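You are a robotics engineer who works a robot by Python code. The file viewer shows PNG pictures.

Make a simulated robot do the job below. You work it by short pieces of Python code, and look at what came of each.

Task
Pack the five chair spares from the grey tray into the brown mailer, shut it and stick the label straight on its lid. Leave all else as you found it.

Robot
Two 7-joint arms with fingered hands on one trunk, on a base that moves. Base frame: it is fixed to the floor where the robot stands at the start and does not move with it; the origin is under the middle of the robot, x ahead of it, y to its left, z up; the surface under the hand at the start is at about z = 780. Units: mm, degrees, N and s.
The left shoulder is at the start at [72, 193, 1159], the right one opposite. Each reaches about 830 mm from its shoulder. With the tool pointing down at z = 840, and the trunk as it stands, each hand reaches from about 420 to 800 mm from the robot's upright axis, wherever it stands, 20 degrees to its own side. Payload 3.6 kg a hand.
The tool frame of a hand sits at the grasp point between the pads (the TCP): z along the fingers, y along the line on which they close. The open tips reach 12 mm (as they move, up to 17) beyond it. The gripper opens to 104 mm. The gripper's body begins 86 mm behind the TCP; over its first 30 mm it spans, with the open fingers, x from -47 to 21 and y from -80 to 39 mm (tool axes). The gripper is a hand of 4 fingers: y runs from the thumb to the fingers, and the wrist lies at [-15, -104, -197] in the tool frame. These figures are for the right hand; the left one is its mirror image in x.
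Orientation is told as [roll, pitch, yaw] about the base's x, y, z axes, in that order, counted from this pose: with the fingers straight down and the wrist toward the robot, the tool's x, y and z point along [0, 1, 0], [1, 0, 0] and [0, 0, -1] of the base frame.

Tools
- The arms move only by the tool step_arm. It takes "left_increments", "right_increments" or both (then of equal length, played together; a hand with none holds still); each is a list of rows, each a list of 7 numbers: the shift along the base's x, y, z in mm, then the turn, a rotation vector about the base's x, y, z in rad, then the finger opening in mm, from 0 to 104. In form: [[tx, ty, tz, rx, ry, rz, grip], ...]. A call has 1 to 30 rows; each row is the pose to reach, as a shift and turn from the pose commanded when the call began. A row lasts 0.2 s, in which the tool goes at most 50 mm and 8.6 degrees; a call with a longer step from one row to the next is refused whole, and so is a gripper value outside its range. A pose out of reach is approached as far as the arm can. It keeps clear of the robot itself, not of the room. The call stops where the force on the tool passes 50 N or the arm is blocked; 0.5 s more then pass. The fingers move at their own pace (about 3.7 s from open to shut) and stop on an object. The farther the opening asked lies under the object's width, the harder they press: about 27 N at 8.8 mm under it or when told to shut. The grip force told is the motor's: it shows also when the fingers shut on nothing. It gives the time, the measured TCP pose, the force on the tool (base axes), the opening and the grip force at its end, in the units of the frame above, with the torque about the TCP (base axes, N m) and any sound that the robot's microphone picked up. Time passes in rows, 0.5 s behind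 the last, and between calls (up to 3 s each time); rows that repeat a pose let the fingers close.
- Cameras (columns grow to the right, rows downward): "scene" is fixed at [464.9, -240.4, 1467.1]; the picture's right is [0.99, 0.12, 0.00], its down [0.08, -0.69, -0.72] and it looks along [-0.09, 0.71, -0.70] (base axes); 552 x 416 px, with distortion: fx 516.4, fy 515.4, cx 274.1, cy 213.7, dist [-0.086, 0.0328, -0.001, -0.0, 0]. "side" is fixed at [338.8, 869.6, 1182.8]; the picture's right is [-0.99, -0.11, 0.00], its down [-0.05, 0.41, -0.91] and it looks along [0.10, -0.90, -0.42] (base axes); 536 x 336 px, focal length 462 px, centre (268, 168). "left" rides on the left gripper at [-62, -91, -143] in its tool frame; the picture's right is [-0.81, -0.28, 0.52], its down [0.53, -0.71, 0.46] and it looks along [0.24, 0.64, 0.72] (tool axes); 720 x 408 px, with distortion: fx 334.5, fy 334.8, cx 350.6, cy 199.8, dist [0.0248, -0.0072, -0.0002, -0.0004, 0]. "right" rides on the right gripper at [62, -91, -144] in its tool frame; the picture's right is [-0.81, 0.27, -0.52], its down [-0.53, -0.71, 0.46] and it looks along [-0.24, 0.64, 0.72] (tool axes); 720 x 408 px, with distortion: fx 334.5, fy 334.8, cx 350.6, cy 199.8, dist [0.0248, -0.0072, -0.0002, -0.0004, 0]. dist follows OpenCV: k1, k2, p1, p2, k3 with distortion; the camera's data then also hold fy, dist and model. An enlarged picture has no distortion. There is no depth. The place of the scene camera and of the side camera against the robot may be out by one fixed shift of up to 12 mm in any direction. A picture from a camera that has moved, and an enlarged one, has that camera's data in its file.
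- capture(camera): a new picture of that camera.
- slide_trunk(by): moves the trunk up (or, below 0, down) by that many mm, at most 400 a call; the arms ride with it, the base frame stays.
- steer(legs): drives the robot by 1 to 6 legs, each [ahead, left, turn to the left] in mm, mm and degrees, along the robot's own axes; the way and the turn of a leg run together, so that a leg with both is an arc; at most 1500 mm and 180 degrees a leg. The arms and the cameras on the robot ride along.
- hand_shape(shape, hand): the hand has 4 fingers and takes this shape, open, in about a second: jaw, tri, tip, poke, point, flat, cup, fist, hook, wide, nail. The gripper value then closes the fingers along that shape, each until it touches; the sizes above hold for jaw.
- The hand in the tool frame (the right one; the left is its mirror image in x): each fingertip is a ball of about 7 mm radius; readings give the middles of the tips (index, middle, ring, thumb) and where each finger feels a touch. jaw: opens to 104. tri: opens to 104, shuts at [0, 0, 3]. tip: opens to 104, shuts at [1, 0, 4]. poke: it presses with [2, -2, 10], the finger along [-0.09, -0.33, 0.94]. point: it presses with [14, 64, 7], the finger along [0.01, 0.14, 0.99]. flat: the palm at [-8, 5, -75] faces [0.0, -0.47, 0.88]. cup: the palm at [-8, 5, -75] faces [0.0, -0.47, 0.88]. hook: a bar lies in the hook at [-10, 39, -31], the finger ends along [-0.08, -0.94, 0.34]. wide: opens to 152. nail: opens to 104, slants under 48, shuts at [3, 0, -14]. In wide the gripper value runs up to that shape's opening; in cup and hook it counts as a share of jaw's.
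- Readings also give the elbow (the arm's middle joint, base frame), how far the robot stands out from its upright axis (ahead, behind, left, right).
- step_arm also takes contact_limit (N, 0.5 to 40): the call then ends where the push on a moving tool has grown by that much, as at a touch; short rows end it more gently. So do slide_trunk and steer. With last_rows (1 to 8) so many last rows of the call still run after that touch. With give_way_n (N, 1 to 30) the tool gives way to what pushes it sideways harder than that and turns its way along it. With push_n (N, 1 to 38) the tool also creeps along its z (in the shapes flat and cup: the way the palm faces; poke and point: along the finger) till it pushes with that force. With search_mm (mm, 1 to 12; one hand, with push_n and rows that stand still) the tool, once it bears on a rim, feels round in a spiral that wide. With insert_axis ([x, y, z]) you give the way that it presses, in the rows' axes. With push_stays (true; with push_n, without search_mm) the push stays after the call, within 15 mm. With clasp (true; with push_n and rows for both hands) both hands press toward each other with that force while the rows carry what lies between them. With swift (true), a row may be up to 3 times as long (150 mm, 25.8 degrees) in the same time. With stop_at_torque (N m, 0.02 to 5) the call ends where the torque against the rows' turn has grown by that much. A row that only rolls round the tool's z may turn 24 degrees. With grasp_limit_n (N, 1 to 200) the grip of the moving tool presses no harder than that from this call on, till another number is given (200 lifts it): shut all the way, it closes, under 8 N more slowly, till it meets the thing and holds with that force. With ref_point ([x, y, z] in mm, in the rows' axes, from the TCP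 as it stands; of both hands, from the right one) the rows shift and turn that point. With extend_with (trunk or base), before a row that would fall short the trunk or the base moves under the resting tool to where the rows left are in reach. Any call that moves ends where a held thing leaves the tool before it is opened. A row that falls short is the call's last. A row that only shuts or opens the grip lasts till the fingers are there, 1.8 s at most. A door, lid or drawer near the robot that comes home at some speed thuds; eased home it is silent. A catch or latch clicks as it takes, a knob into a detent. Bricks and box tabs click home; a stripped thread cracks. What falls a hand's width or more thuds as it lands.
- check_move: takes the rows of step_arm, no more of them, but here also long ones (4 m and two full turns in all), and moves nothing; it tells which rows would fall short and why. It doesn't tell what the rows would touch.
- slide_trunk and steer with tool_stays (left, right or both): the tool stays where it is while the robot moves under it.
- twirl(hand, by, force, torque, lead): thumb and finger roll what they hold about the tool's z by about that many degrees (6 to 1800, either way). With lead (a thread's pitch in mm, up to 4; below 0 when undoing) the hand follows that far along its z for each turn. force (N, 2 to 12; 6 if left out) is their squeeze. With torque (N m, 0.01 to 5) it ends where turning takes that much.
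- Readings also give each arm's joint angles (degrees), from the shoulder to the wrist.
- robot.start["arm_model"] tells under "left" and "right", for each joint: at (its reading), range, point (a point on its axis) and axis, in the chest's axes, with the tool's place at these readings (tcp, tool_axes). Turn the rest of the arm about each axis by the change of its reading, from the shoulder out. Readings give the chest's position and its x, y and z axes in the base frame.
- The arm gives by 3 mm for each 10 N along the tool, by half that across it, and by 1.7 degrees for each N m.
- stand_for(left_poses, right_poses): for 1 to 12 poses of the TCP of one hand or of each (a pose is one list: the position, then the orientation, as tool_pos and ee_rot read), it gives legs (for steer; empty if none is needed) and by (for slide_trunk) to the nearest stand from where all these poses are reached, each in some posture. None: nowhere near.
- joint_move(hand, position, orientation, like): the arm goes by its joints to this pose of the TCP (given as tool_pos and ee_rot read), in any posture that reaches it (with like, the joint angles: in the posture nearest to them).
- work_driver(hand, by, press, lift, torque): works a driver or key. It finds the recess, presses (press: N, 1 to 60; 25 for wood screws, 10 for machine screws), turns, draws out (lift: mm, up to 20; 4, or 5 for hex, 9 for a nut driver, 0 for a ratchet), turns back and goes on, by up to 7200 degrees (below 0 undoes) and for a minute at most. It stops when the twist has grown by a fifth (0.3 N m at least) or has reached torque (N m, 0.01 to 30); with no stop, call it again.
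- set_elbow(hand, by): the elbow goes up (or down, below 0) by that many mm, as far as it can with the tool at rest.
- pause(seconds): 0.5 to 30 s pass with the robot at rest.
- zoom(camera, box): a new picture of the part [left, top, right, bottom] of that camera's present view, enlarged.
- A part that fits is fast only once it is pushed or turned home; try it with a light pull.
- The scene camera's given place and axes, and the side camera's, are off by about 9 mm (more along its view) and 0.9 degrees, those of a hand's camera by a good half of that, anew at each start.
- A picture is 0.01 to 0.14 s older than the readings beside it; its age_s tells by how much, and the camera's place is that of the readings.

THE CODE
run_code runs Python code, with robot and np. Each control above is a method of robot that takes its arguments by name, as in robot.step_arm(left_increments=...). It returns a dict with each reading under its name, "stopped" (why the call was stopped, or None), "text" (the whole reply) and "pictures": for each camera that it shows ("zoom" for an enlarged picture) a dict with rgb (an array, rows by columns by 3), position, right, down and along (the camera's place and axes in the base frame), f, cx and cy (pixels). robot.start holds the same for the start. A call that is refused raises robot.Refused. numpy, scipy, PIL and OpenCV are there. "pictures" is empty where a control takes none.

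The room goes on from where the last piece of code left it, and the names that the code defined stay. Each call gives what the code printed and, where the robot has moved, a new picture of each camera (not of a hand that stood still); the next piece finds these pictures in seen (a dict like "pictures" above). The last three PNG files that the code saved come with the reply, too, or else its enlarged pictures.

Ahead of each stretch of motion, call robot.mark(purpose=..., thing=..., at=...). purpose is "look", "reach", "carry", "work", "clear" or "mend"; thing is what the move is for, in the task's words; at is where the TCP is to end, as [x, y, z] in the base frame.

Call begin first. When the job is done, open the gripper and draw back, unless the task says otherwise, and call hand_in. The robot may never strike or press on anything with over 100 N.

Request:
begin()

```text
The code runs in /workdir/runs/start0.
t: 0.0
left_tool_pos: [269.7, 402.3, 985.4]
left_ee_rot: [0.0, 0.0, -0.1]
left_ft_force: [-0.3, -0.5, -0.4]
left_moment: [-0.01, -0.01, 0.0]
left_gripper_width: 103.6
left_grasp_force: 0.1
left_shape: jaw
left_fingertips: [[-6.2, 57.7, 4.0], [11.1, 58.9, 3.9], [28.3, 60.3, -0.3], [0.5, -59.5, 2.1]]
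left_joint angles: [-19.8, 44.8, 78.5, 143.4, 81.4, -87.4, 8.8]
left_elbow: [-76.5, 432.8, 1021.4]
right_tool_pos: [485.4, 9.2, 920.0]
right_ee_rot: [0.0, -0.1, 0.0]
right_ft_force: [0.1, 0.9, 0.9]
right_moment: [0.01, 0.02, 0.01]
right_gripper_width: 103.8
right_grasp_force: 0.0
right_shape: jaw
right_fingertips: [[6.4, 58.4, 2.5], [-11.5, 58.4, 3.6], [-27.7, 59.1, 0.6], [-0.5, -59.0, 2.4]]
right_joint angles: [60.6, -2.5, -36.4, 117.3, -5.6, -114.5, 33.9]
right_elbow: [255.3, -158.9, 906.9]
trunk travel left (down, up): [-392.0, 144.0]
robot x, y, heading: [-0.4, -0.3, -0.0]
stands out: [561.0, 260.0, 504.0, 260.0]
chest position: [55.1, -1.6, 1169.0]
chest axes: [[0.8756, 0.0, -0.483], [0.0, 1.0, 0.0], [0.483, 0.0, 0.8756]]
at 0 s; pictures: scene, right, left, side
```

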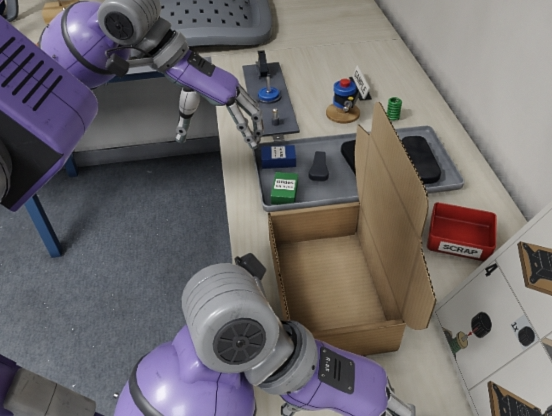

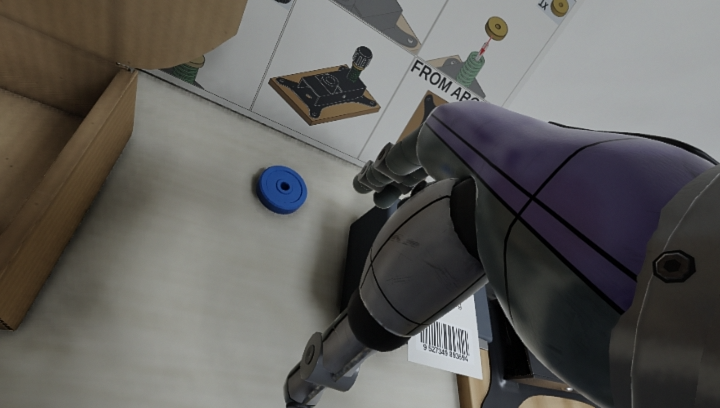

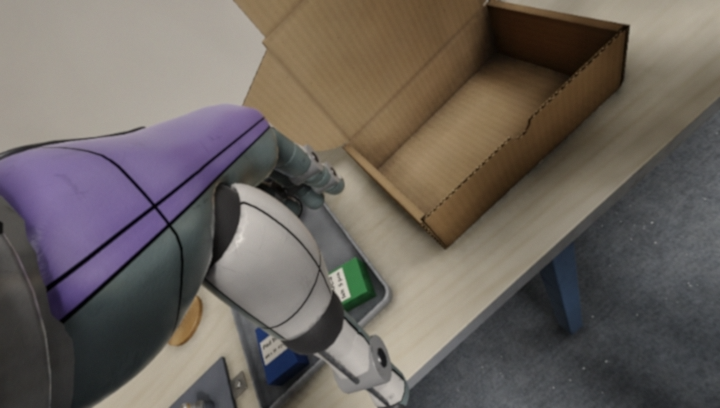

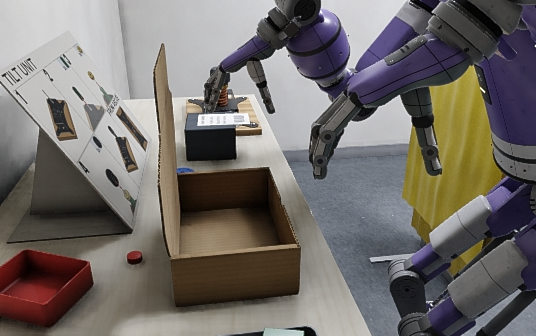

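```python
from PIL import Image
import cv2, json
print(robot.start.keys())
for k,v in robot.start['pictures'].items():
    print(k,{a:(b if a!='rgb' else b.shape) for a,b in v.items()})
def save(p,name):
    Image.fromarray(p['rgb']).save(name)
z1=robot.zoom(camera='scene',box=[240,100,480,240]); 
print(z1['text'])
print({a:(b if a!='rgb' else b.shape) for a,b in z1['pictures']['zoom'].items()})
z2=robot.zoom(camera='scene',box=[240,180,480,380])
z3=robot.zoom(camera='side',box=[130,30,330,330])
```

```text
dict_keys(['stopped', 'text', 't', 'left_tool_pos', 'left_ee_rot', 'left_ft_force', 'left_moment', 'left_gripper_width', 'left_grasp_force', 'left_shape', 'left_fingertips', 'left_joint angles', 'left_elbow', 'right_tool_pos', 'right_ee_rot', 'right_ft_force', 'right_moment', 'right_gripper_width', 'right_grasp_force', 'right_shape', 'right_fingertips', 'right_joint angles', 'right_elbow', 'trunk travel left (down, up)', 'robot x, y, heading', 'stands out', 'chest position', 'chest axes', 'pictures', 'arm_model'])
scene {'position': array([ 464.9, -240.4, 1467.1]), 'right': array([0.9927, 0.1205, 0.    ]), 'down': array([ 0.0838, -0.6905, -0.7184]), 'along': array([-0.0866,  0.7132, -0.6956]), 'f': 516.4, 'cx': 274.1, 'cy': 213.7, 'fy': 515.4, 'dist': array([-0.086 ,  0.0328, -0.001 , -0.    ,  0.    ]), 'model': 'radial', 'age_s': 0.082, 'rgb': (416, 552, 3)}
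right {'position': array([ 392.3,   70.4, 1064.2]), 'right': array([ 0.2744, -0.8098,  0.5185]), 'down': array([-0.7125, -0.5333, -0.4559]), 'along': array([ 0.6458, -0.2443, -0.7234]), 'f': 334.5, 'cx': 350.6, 'cy': 199.8, 'fy': 334.8, 'dist': array([ 0.0248, -0.0072, -0.0002, -0.0004,  0.    ]), 'model': 'radial', 'age_s': 0.049, 'rgb': (408, 720, 3)}
left {'position': array([ 178.8,  340.6, 1128.1]), 'right': array([-0.2758, -0.8095, -0.5183]), 'down': array([-0.7134,  0.5338, -0.454 ]), 'along': array([ 0.6441,  0.2445, -0.7247]), 'f': 334.5, 'cx': 350.6, 'cy': 199.8, 'fy': 334.8, 'dist': array([ 0.0248, -0.0072, -0.0002, -0.0004,  0.    ]), 'model': 'radial', 'age_s': 0.048, 'rgb': (408, 720, 3)}
side {'position': array([ 338.8,  869.6, 1182.8]), 'right': array([-0.994 , -0.1089,  0.    ]), 'down': array([-0.0453,  0.4133, -0.9095]), 'along': array([ 0.0991, -0.904 , -0.4158]), 'f': 461.6, 'cx': 268.0, 'cy': 168.0, 'age_s': 0.066, 'rgb': (336, 536, 3)}
2.27 times; it has an f, cx and cy of its own
{'position': array([ 464.9, -240.4, 1467.1]), 'right': array([0.9927, 0.1205, 0.    ]), 'down': array([ 0.0838, -0.6905, -0.7184]), 'along': array([-0.0866,  0.7132, -0.6956]), 'f': 1170.4, 'cx': 77.4, 'cy': 309.4, 'age_s': 0.082, 'rgb': (417, 552, 3)}
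at 0 s; pictures: 002_zoom.png, 003_zoom.png, 004_zoom.png
```

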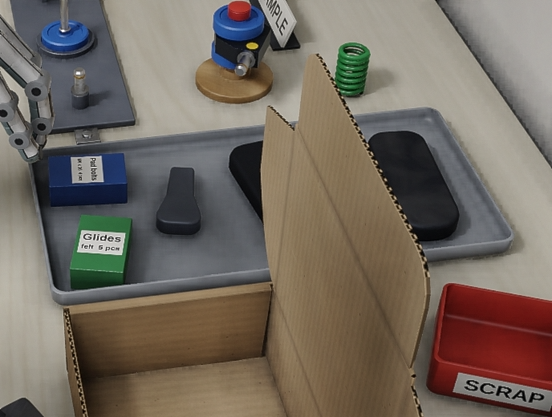

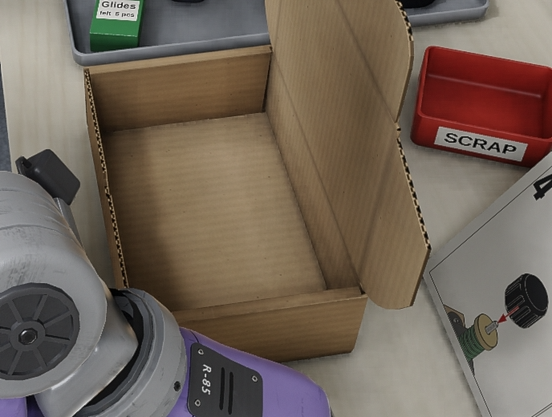

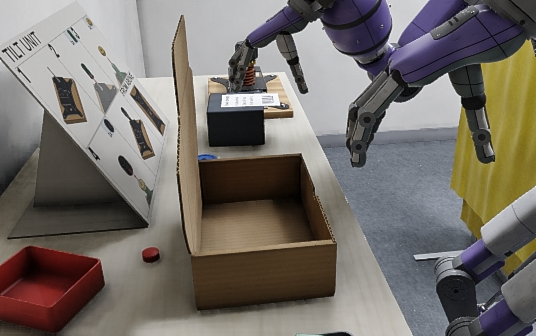

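```python
def ray(p,u,v):
    f=p['f']; fy=p.get('fy',f)
    if 'dist' in p and p['dist'] is not None:
        K=np.array([[f,0,p['cx']],[0,fy,p['cy']],[0,0,1.]])
        xy=cv2.undistortPoints(np.array([[[u,v]]],float),K,np.array(p['dist'],float))[0,0]
    else:
        xy=np.array([(u-p['cx'])/f,(v-p['cy'])/fy])
    d=np.array(p['right'])*xy[0]+np.array(p['down'])*xy[1]+np.array(p['along'])
    return np.array(p['position'],float), d/np.linalg.norm(d)
def atz(p,u,v,z):
    o,d=ray(p,u,v); return o+d*(z-o[2])/d[2]
def atx(p,u,v,x):
    o,d=ray(p,u,v); return o+d*(x-o[0])/d[0]
def aty(p,u,v,y):
    o,d=ray(p,u,v); return o+d*(y-o[1])/d[1]
def tri(*obs):
    A=np.zeros((3,3));b=np.zeros(3);R=[]
    for p,u,v in obs:
        o,d=ray(p,u,v);M=np.eye(3)-np.outer(d,d);A+=M;b+=M@o;R.append((o,M))
    X=np.linalg.solve(A,b)
    return X.round(1),[round(float(np.linalg.norm(M@(X-o))),1) for o,M in R]
def proj(p,X):
    X=np.atleast_2d(np.array(X,float))-np.array(p['position'])
    c=np.stack([X@np.array(p['right']),X@np.array(p['down']),X@np.array(p['along'])],1)
    f=p['f']; fy=p.get('fy',f)
    K=np.array([[f,0,p['cx']],[0,fy,p['cy']],[0,0,1.]])
    d=np.array(p.get('dist',np.zeros(5)),float)
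    return cv2.projectPoints(c,np.zeros(3),np.zeros(3),K,d)[0][:,0]
def Z(cam,box,name=None,s=2):
    p=robot.zoom(camera=cam,box=box)['pictures']['zoom']
    if name:
        show(p,name,s)
    return p
def show(p,name,s=2,crop=None,grid=True):
    im=p['rgb']
    x0=y0=0
    if crop:
        x0,y0,x1,y1=crop; im=im[y0:y1,x0:x1]
    im=cv2.resize(im,None,fx=s,fy=s,interpolation=cv2.INTER_CUBIC)
    Image.fromarray(im).save(name)
np.set_printoptions(suppress=True,precision=1)
S0=robot.start['pictures']
a=Z('scene',[250,125,360,215],'a.png')
b=Z('scene',[335,95,475,200],'b.png')
c=Z('side',[170,80,280,170],'c.png')
```

```text
at 0 s; pictures: a.png, b.png, c.png
```

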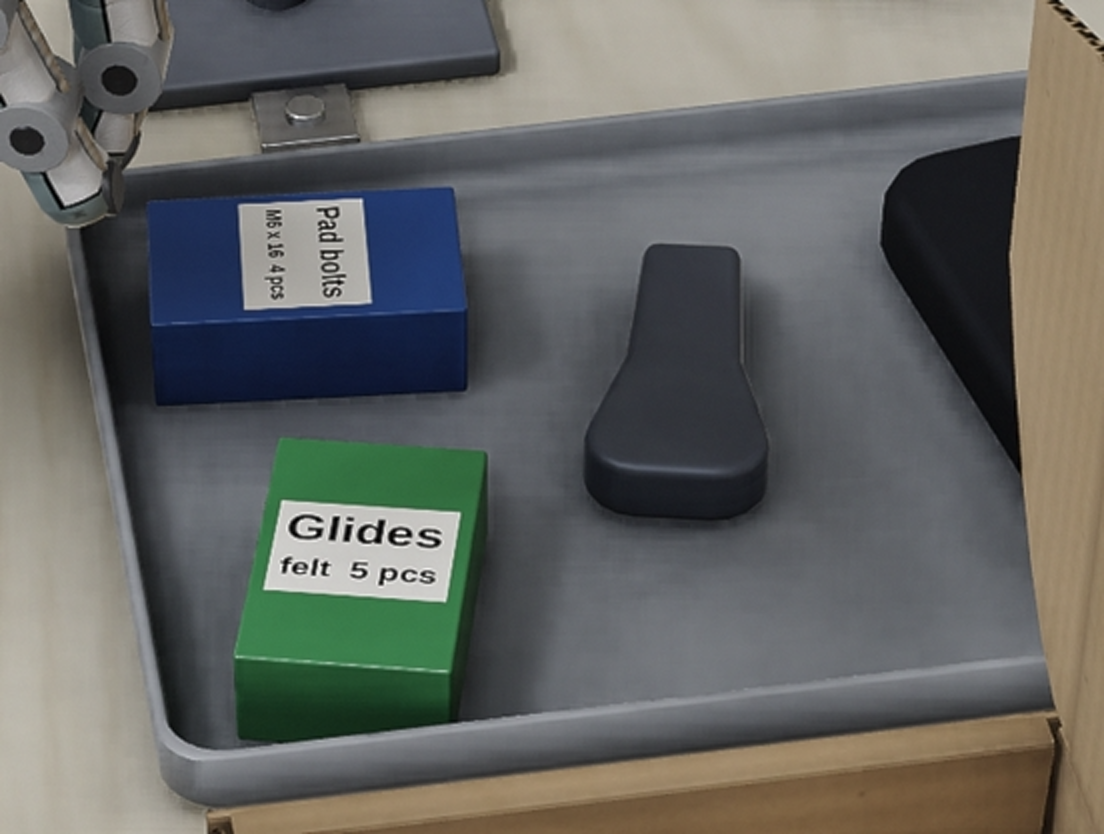

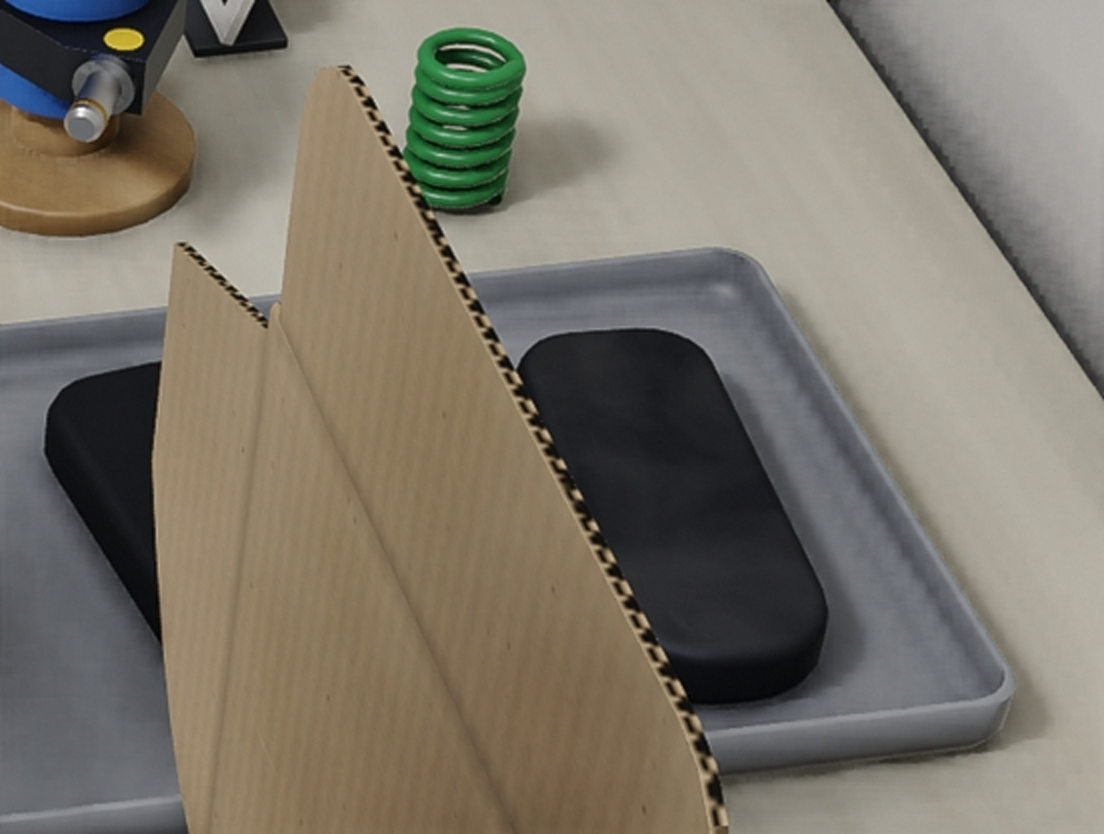

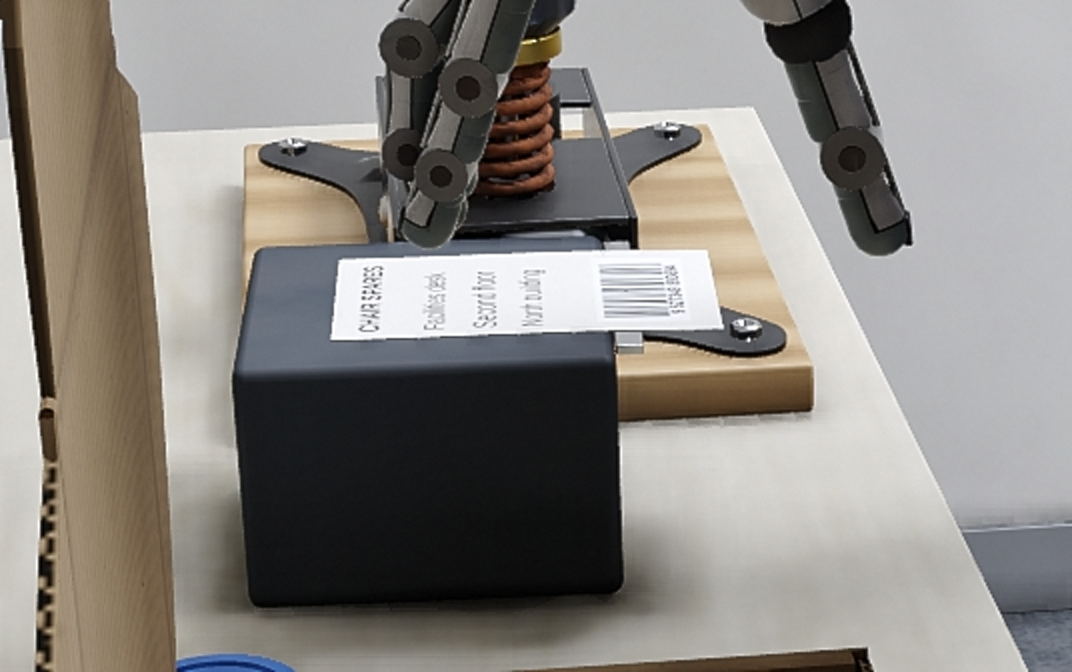

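```python
a=Z('scene',[320,90,470,230],'a.png')
b=Z('scene',[330,220,470,360],'b.png')
c=Z('left',[220,0,660,260],'c.png')
```

```text
at 0 s; pictures: a.png, b.png, c.png
```

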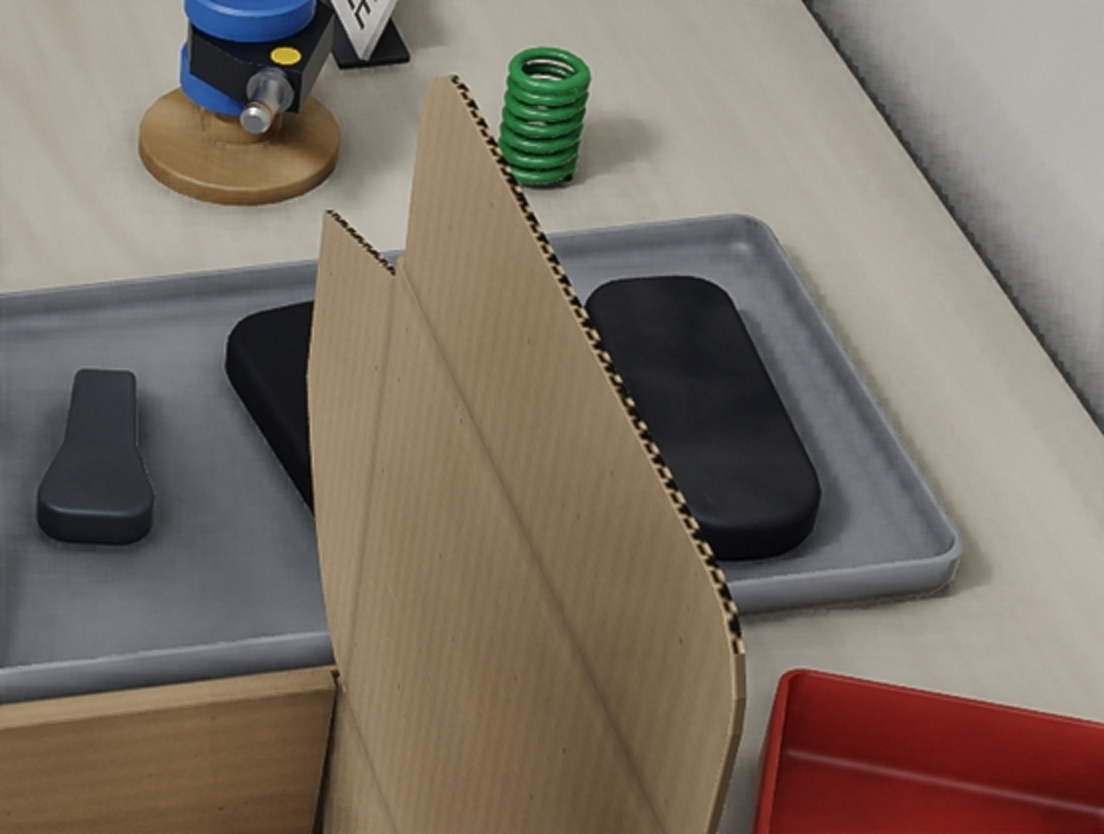

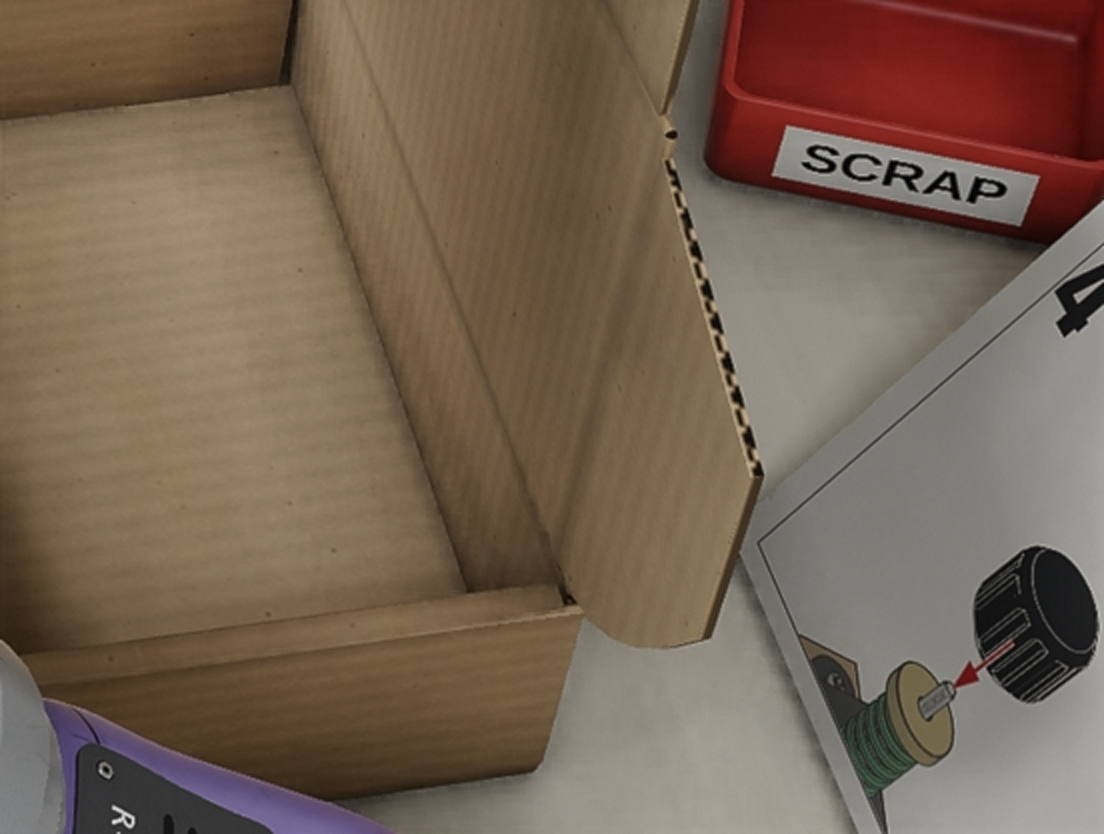

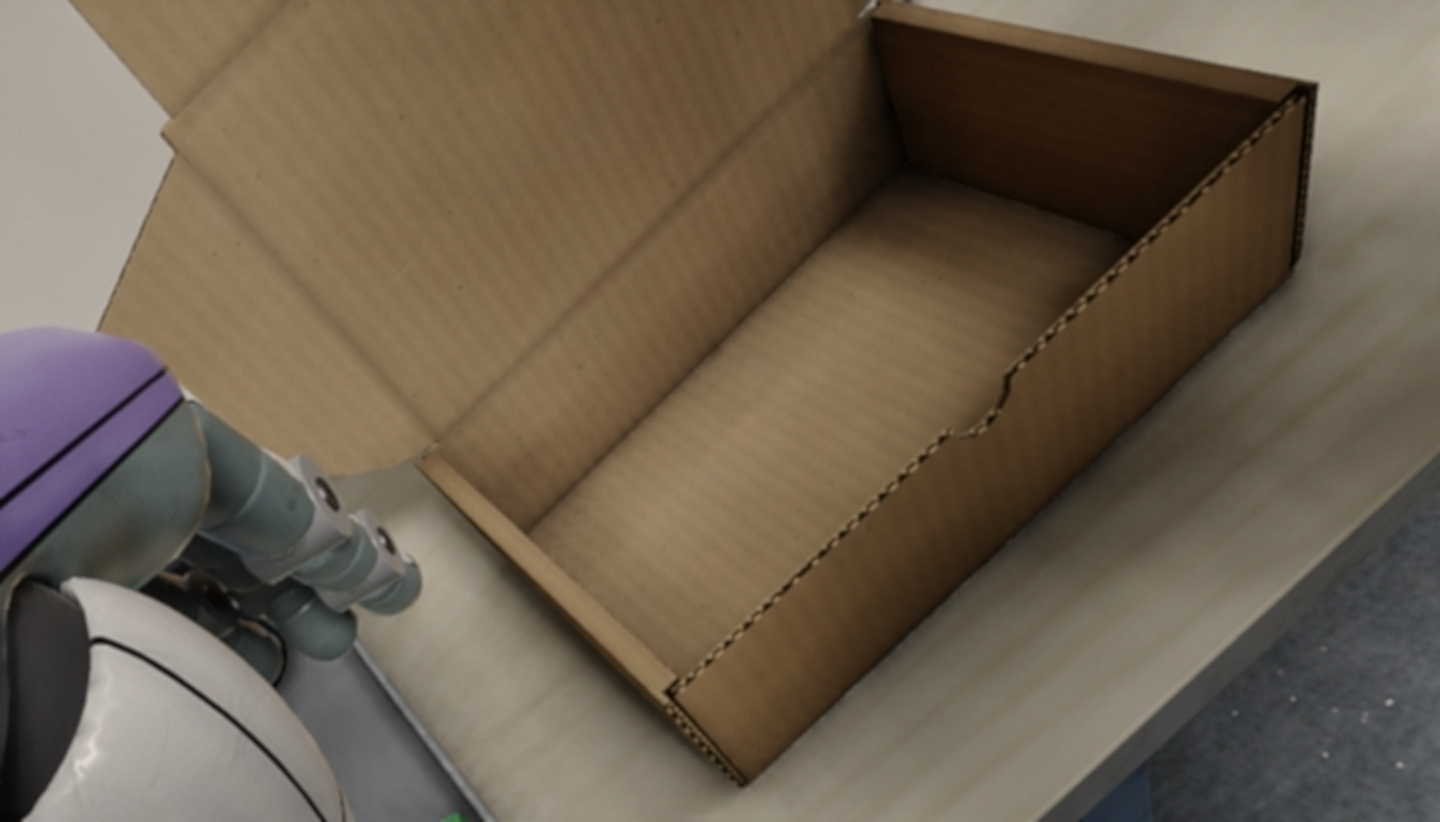

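```python
d=Z('side',[130,30,250,190],'a.png')
e=Z('side',[150,155,320,315],'b.png')
f=Z('right',[0,0,360,340],'c.png')
```

```text
at 0 s; pictures: a.png, b.png, c.png
```

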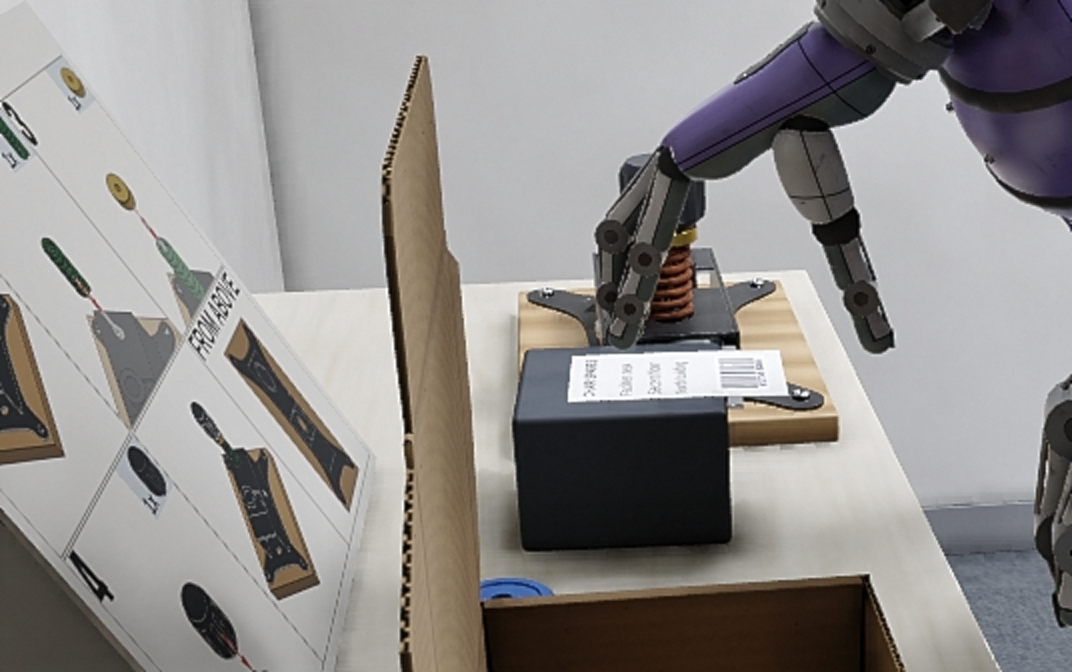

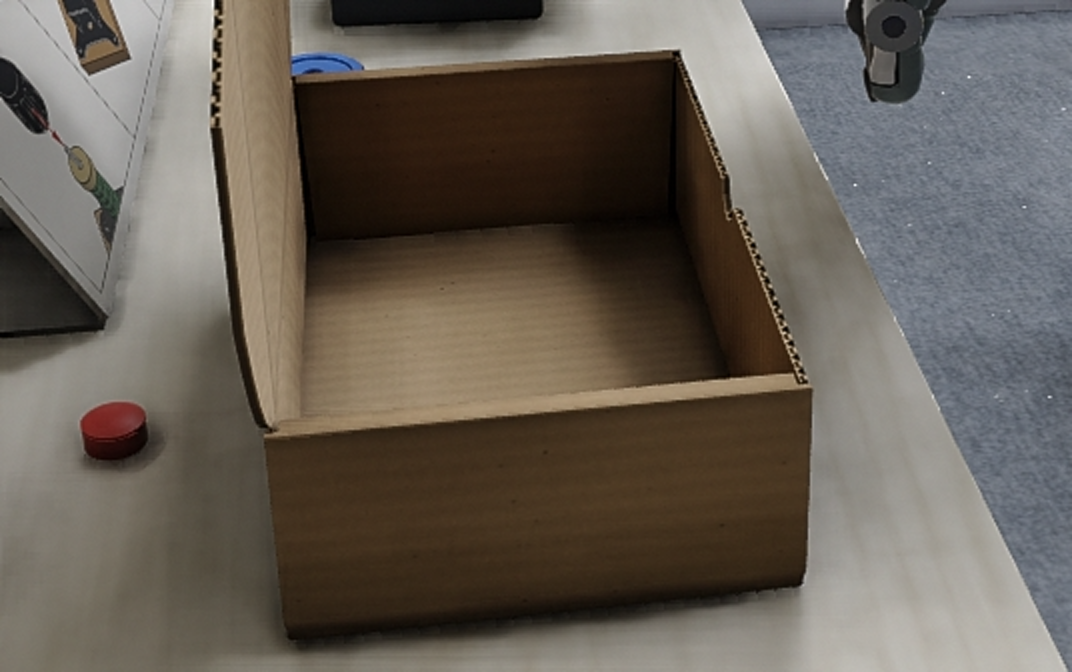

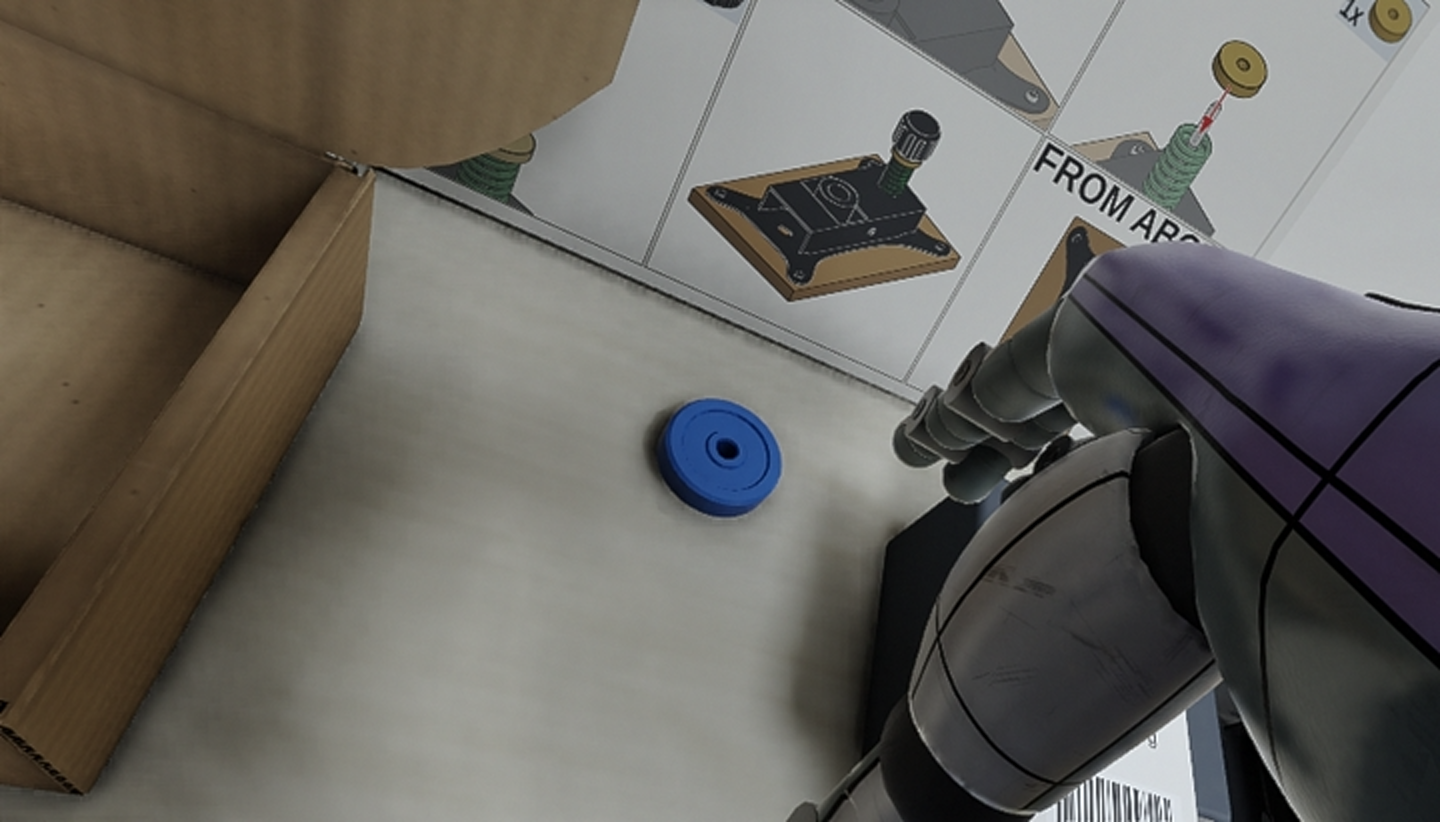

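```python
Z2=z2['pictures']['zoom']; Z1=z1['pictures']['zoom']
h=lambda p,u,v:(p,(u+0.5)/2-0.5,(v+0.5)/2-0.5)
pts={
'FLt':[h(c,668,692),h(e,812,386),(Z2,84,68)],
'FRt':[h(c,1316,84),h(e,680,50)],
'BLt':[h(c,418,463),h(e,266,436),h(a,337,668)],
'BRt':[h(b,582,610),h(f,374,172)],
'FLb':[h(c,745,786),h(e,803,585)],
'FRb':[h(c,1298,262),h(f,88,795)],
'BRb':[h(b,540,770),h(f,362,322)],
'lidL':[h(c,165,130),h(a,402,262),h(d,408,436)],
'lidR':[h(b,668,125),h(d,446,250)],
'flapLtip':[h(a,328,211),h(e,215,125),h(c,98,330)],
'flapRtip':[h(b,757,475),h(d,457,262)],
'flapRlow':[h(b,708,638),h(f,612,82)],
}
for k,v in pts.items(): print(k,tri(*v))
print()
for k in ['FLb','FRb','BRb']:
    for o in pts[k]: print(k,atz(*o,780))
print(atz(*h(e,288,640),780))
```

```text
FLt (array([362.1, 380.6, 851.1]), [9.3, 11.0, 18.0])
FRt (array([418.8, 128.3, 845.5]), [1.4, 1.4])
BLt (array([518.2, 422.8, 851.7]), [8.2, 11.5, 18.3])
BRt (array([606. , 208.7, 817.2]), [5.5, 5.5])
FLb (array([352.9, 375.6, 772.4]), [1.2, 1.2])
FRb (array([411.6, 137.4, 788.2]), [1.4, 1.4])
BRb (array([606.8, 209.7, 734.3]), [9.1, 9.1])
lidL (array([ 520.6,  408.2, 1009.2]), [4.1, 14.0, 11.2])
lidR (array([ 578.3,  199.6, 1004.1]), [13.9, 13.9])
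flapLtip (array([505.1, 468.6, 980.3]), [14.9, 12.8, 5.0])
flapRtip (array([595.9, 131.2, 979.8]), [12.4, 12.4])
flapRlow (array([614.4, 145.8, 902. ]), [5.0, 5.0])

FLb [350.4 374.5 780. ]
FLb [351.6 385.7 780. ]
FRb [415.8 131.9 780. ]
FRb [413.3 140.3 780. ]
BRb [602.3 190.8 780. ]
BRb [571.2 182.9 780. ]
[504.5 427.5 780. ]
at 0 s; pictures: none, as the robot has not moved
```

```python
from scipy.spatial.transform import Rotation as Rot
R0=np.array([[0,1,0],[1,0,0],[0,0,-1.]]).T
def Rtool(rpy): return Rot.from_euler('xyz',rpy,degrees=True).as_matrix()@R0
def rpy_of(R): return Rot.from_matrix(R@R0.T).as_euler('xyz',degrees=True)
def tips(r,hand):
    R=Rtool(r[hand+'_ee_rot']); return np.array(r[hand+'_tool_pos'])+np.array(r[hand+'_fingertips'])@R.T
st=robot.start
def overlay(p,pts,name,s=2,lines=None,rad=None,crop=None):
    im=cv2.resize(p['rgb'],None,fx=s,fy=s,interpolation=cv2.INTER_CUBIC).copy()
    if pts is not None and len(pts):
        uv=(proj(p,pts)+0.5)*s-0.5
        for X,(u,v) in zip(pts,uv):
            dd=(np.array(X)-p['position'])@p['along']
            if dd<=0 or abs(u)>1e4 or abs(v)>1e4: continue
            rr=3 if rad is None else int(rad*p['f']*s/dd)
            cv2.circle(im,(int(round(u)),int(round(v))),rr,(255,0,0),1)
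            cv2.circle(im,(int(round(u)),int(round(v))),1,(255,255,0),-1)
    if lines:
        for L in lines:
            L=np.array(L,float)
            P=np.concatenate([np.linspace(L[i],L[i+1],12) for i in range(len(L)-1)])
            P=P[(P-p['position'])@p['along']>20]
            if len(P)<2: continue
            uv=(proj(p,P)+0.5)*s-0.5
            uv=uv[(abs(uv)<1e4).all(1)]
            cv2.polylines(im,[uv.round().astype(np.int32)],False,(0,255,255),1)
    if crop: im=im[crop[1]:crop[3],crop[0]:crop[2]]
    Image.fromarray(im).save(name)
T=np.vstack([tips(st,'left'),tips(st,'right')]);print(T)
g1=Z('scene',[160,80,290,170]); g2=Z('side',[290,90,460,200]); 
overlay(g1,T,'a.png',rad=7);overlay(g2,T,'b.png',rad=7);overlay(d,T,'c.png',rad=7)
```

```text
[[327.4 396.  981.4]
 [328.6 413.3 981.5]
 [330.  430.5 985.7]
 [210.2 402.9 983.3]
 [543.8  15.6 917.6]
 [543.8  -2.3 916.5]
 [544.5 -18.5 919.5]
 [426.4   8.7 917.5]]
at 0 s; pictures: a.png, b.png, c.png
```

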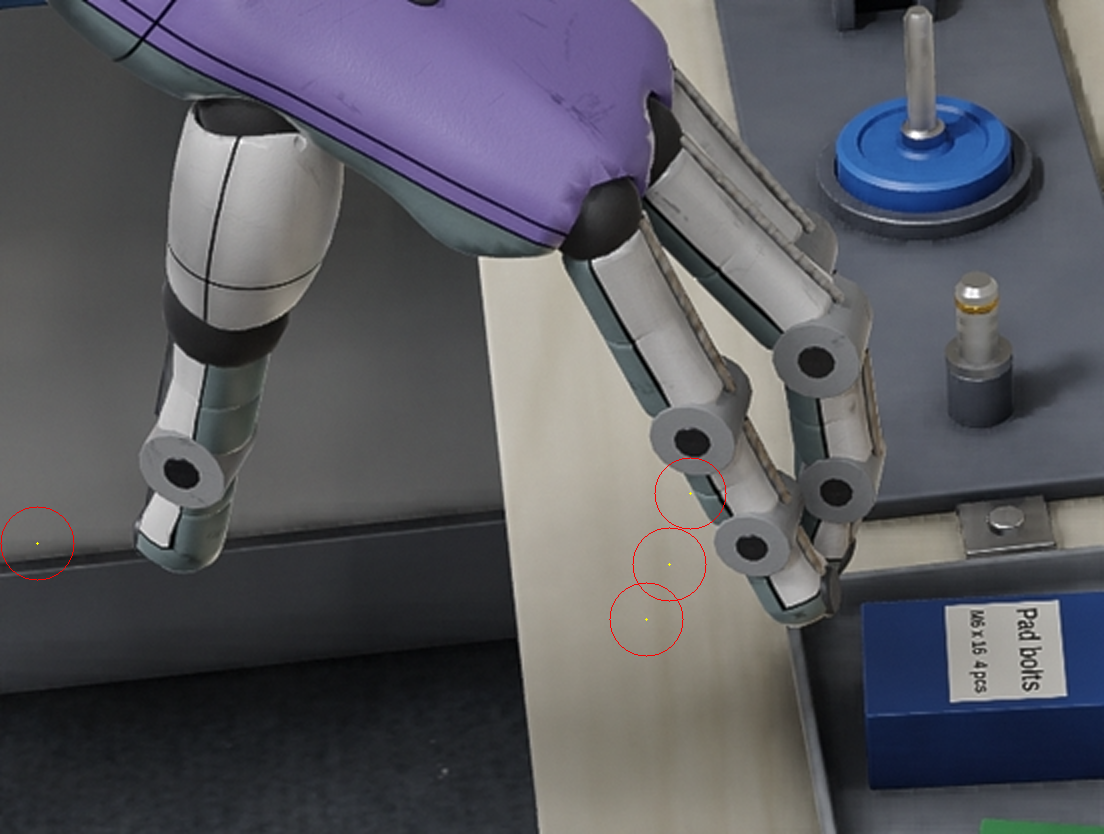

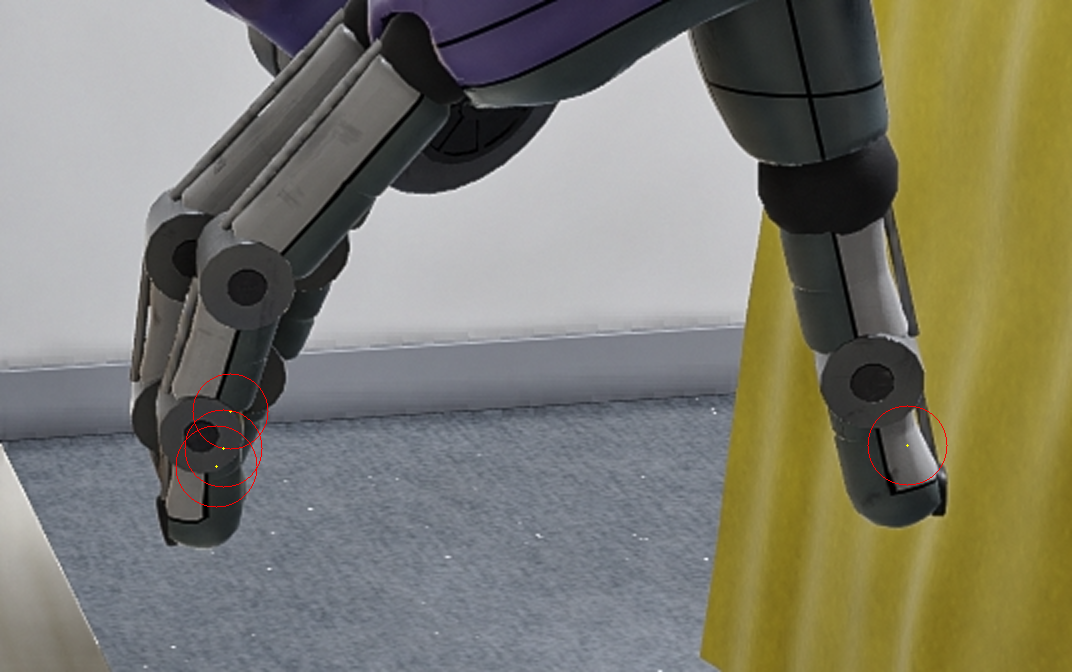

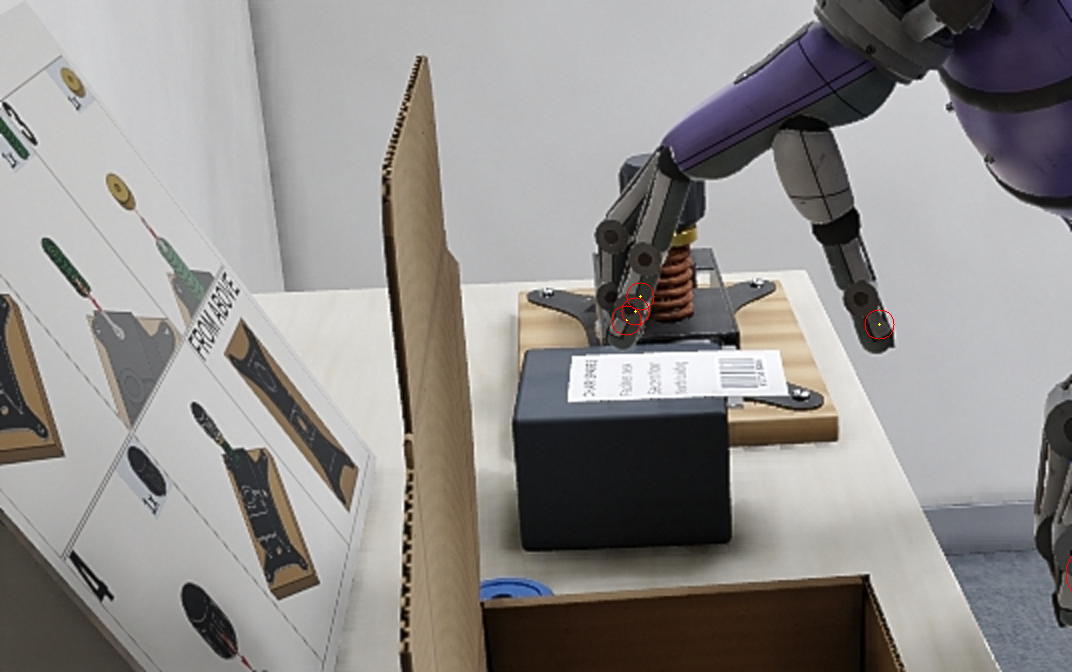

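```python
g3=Z('left',[160,130,520,408]); g4=Z('right',[230,130,560,408])
overlay(g3,T,'a.png',rad=7);overlay(g4,T,'b.png',rad=7)
show(S0['scene'],'c.png',2.5)
```

```text
at 0 s; pictures: a.png, b.png, c.png
```

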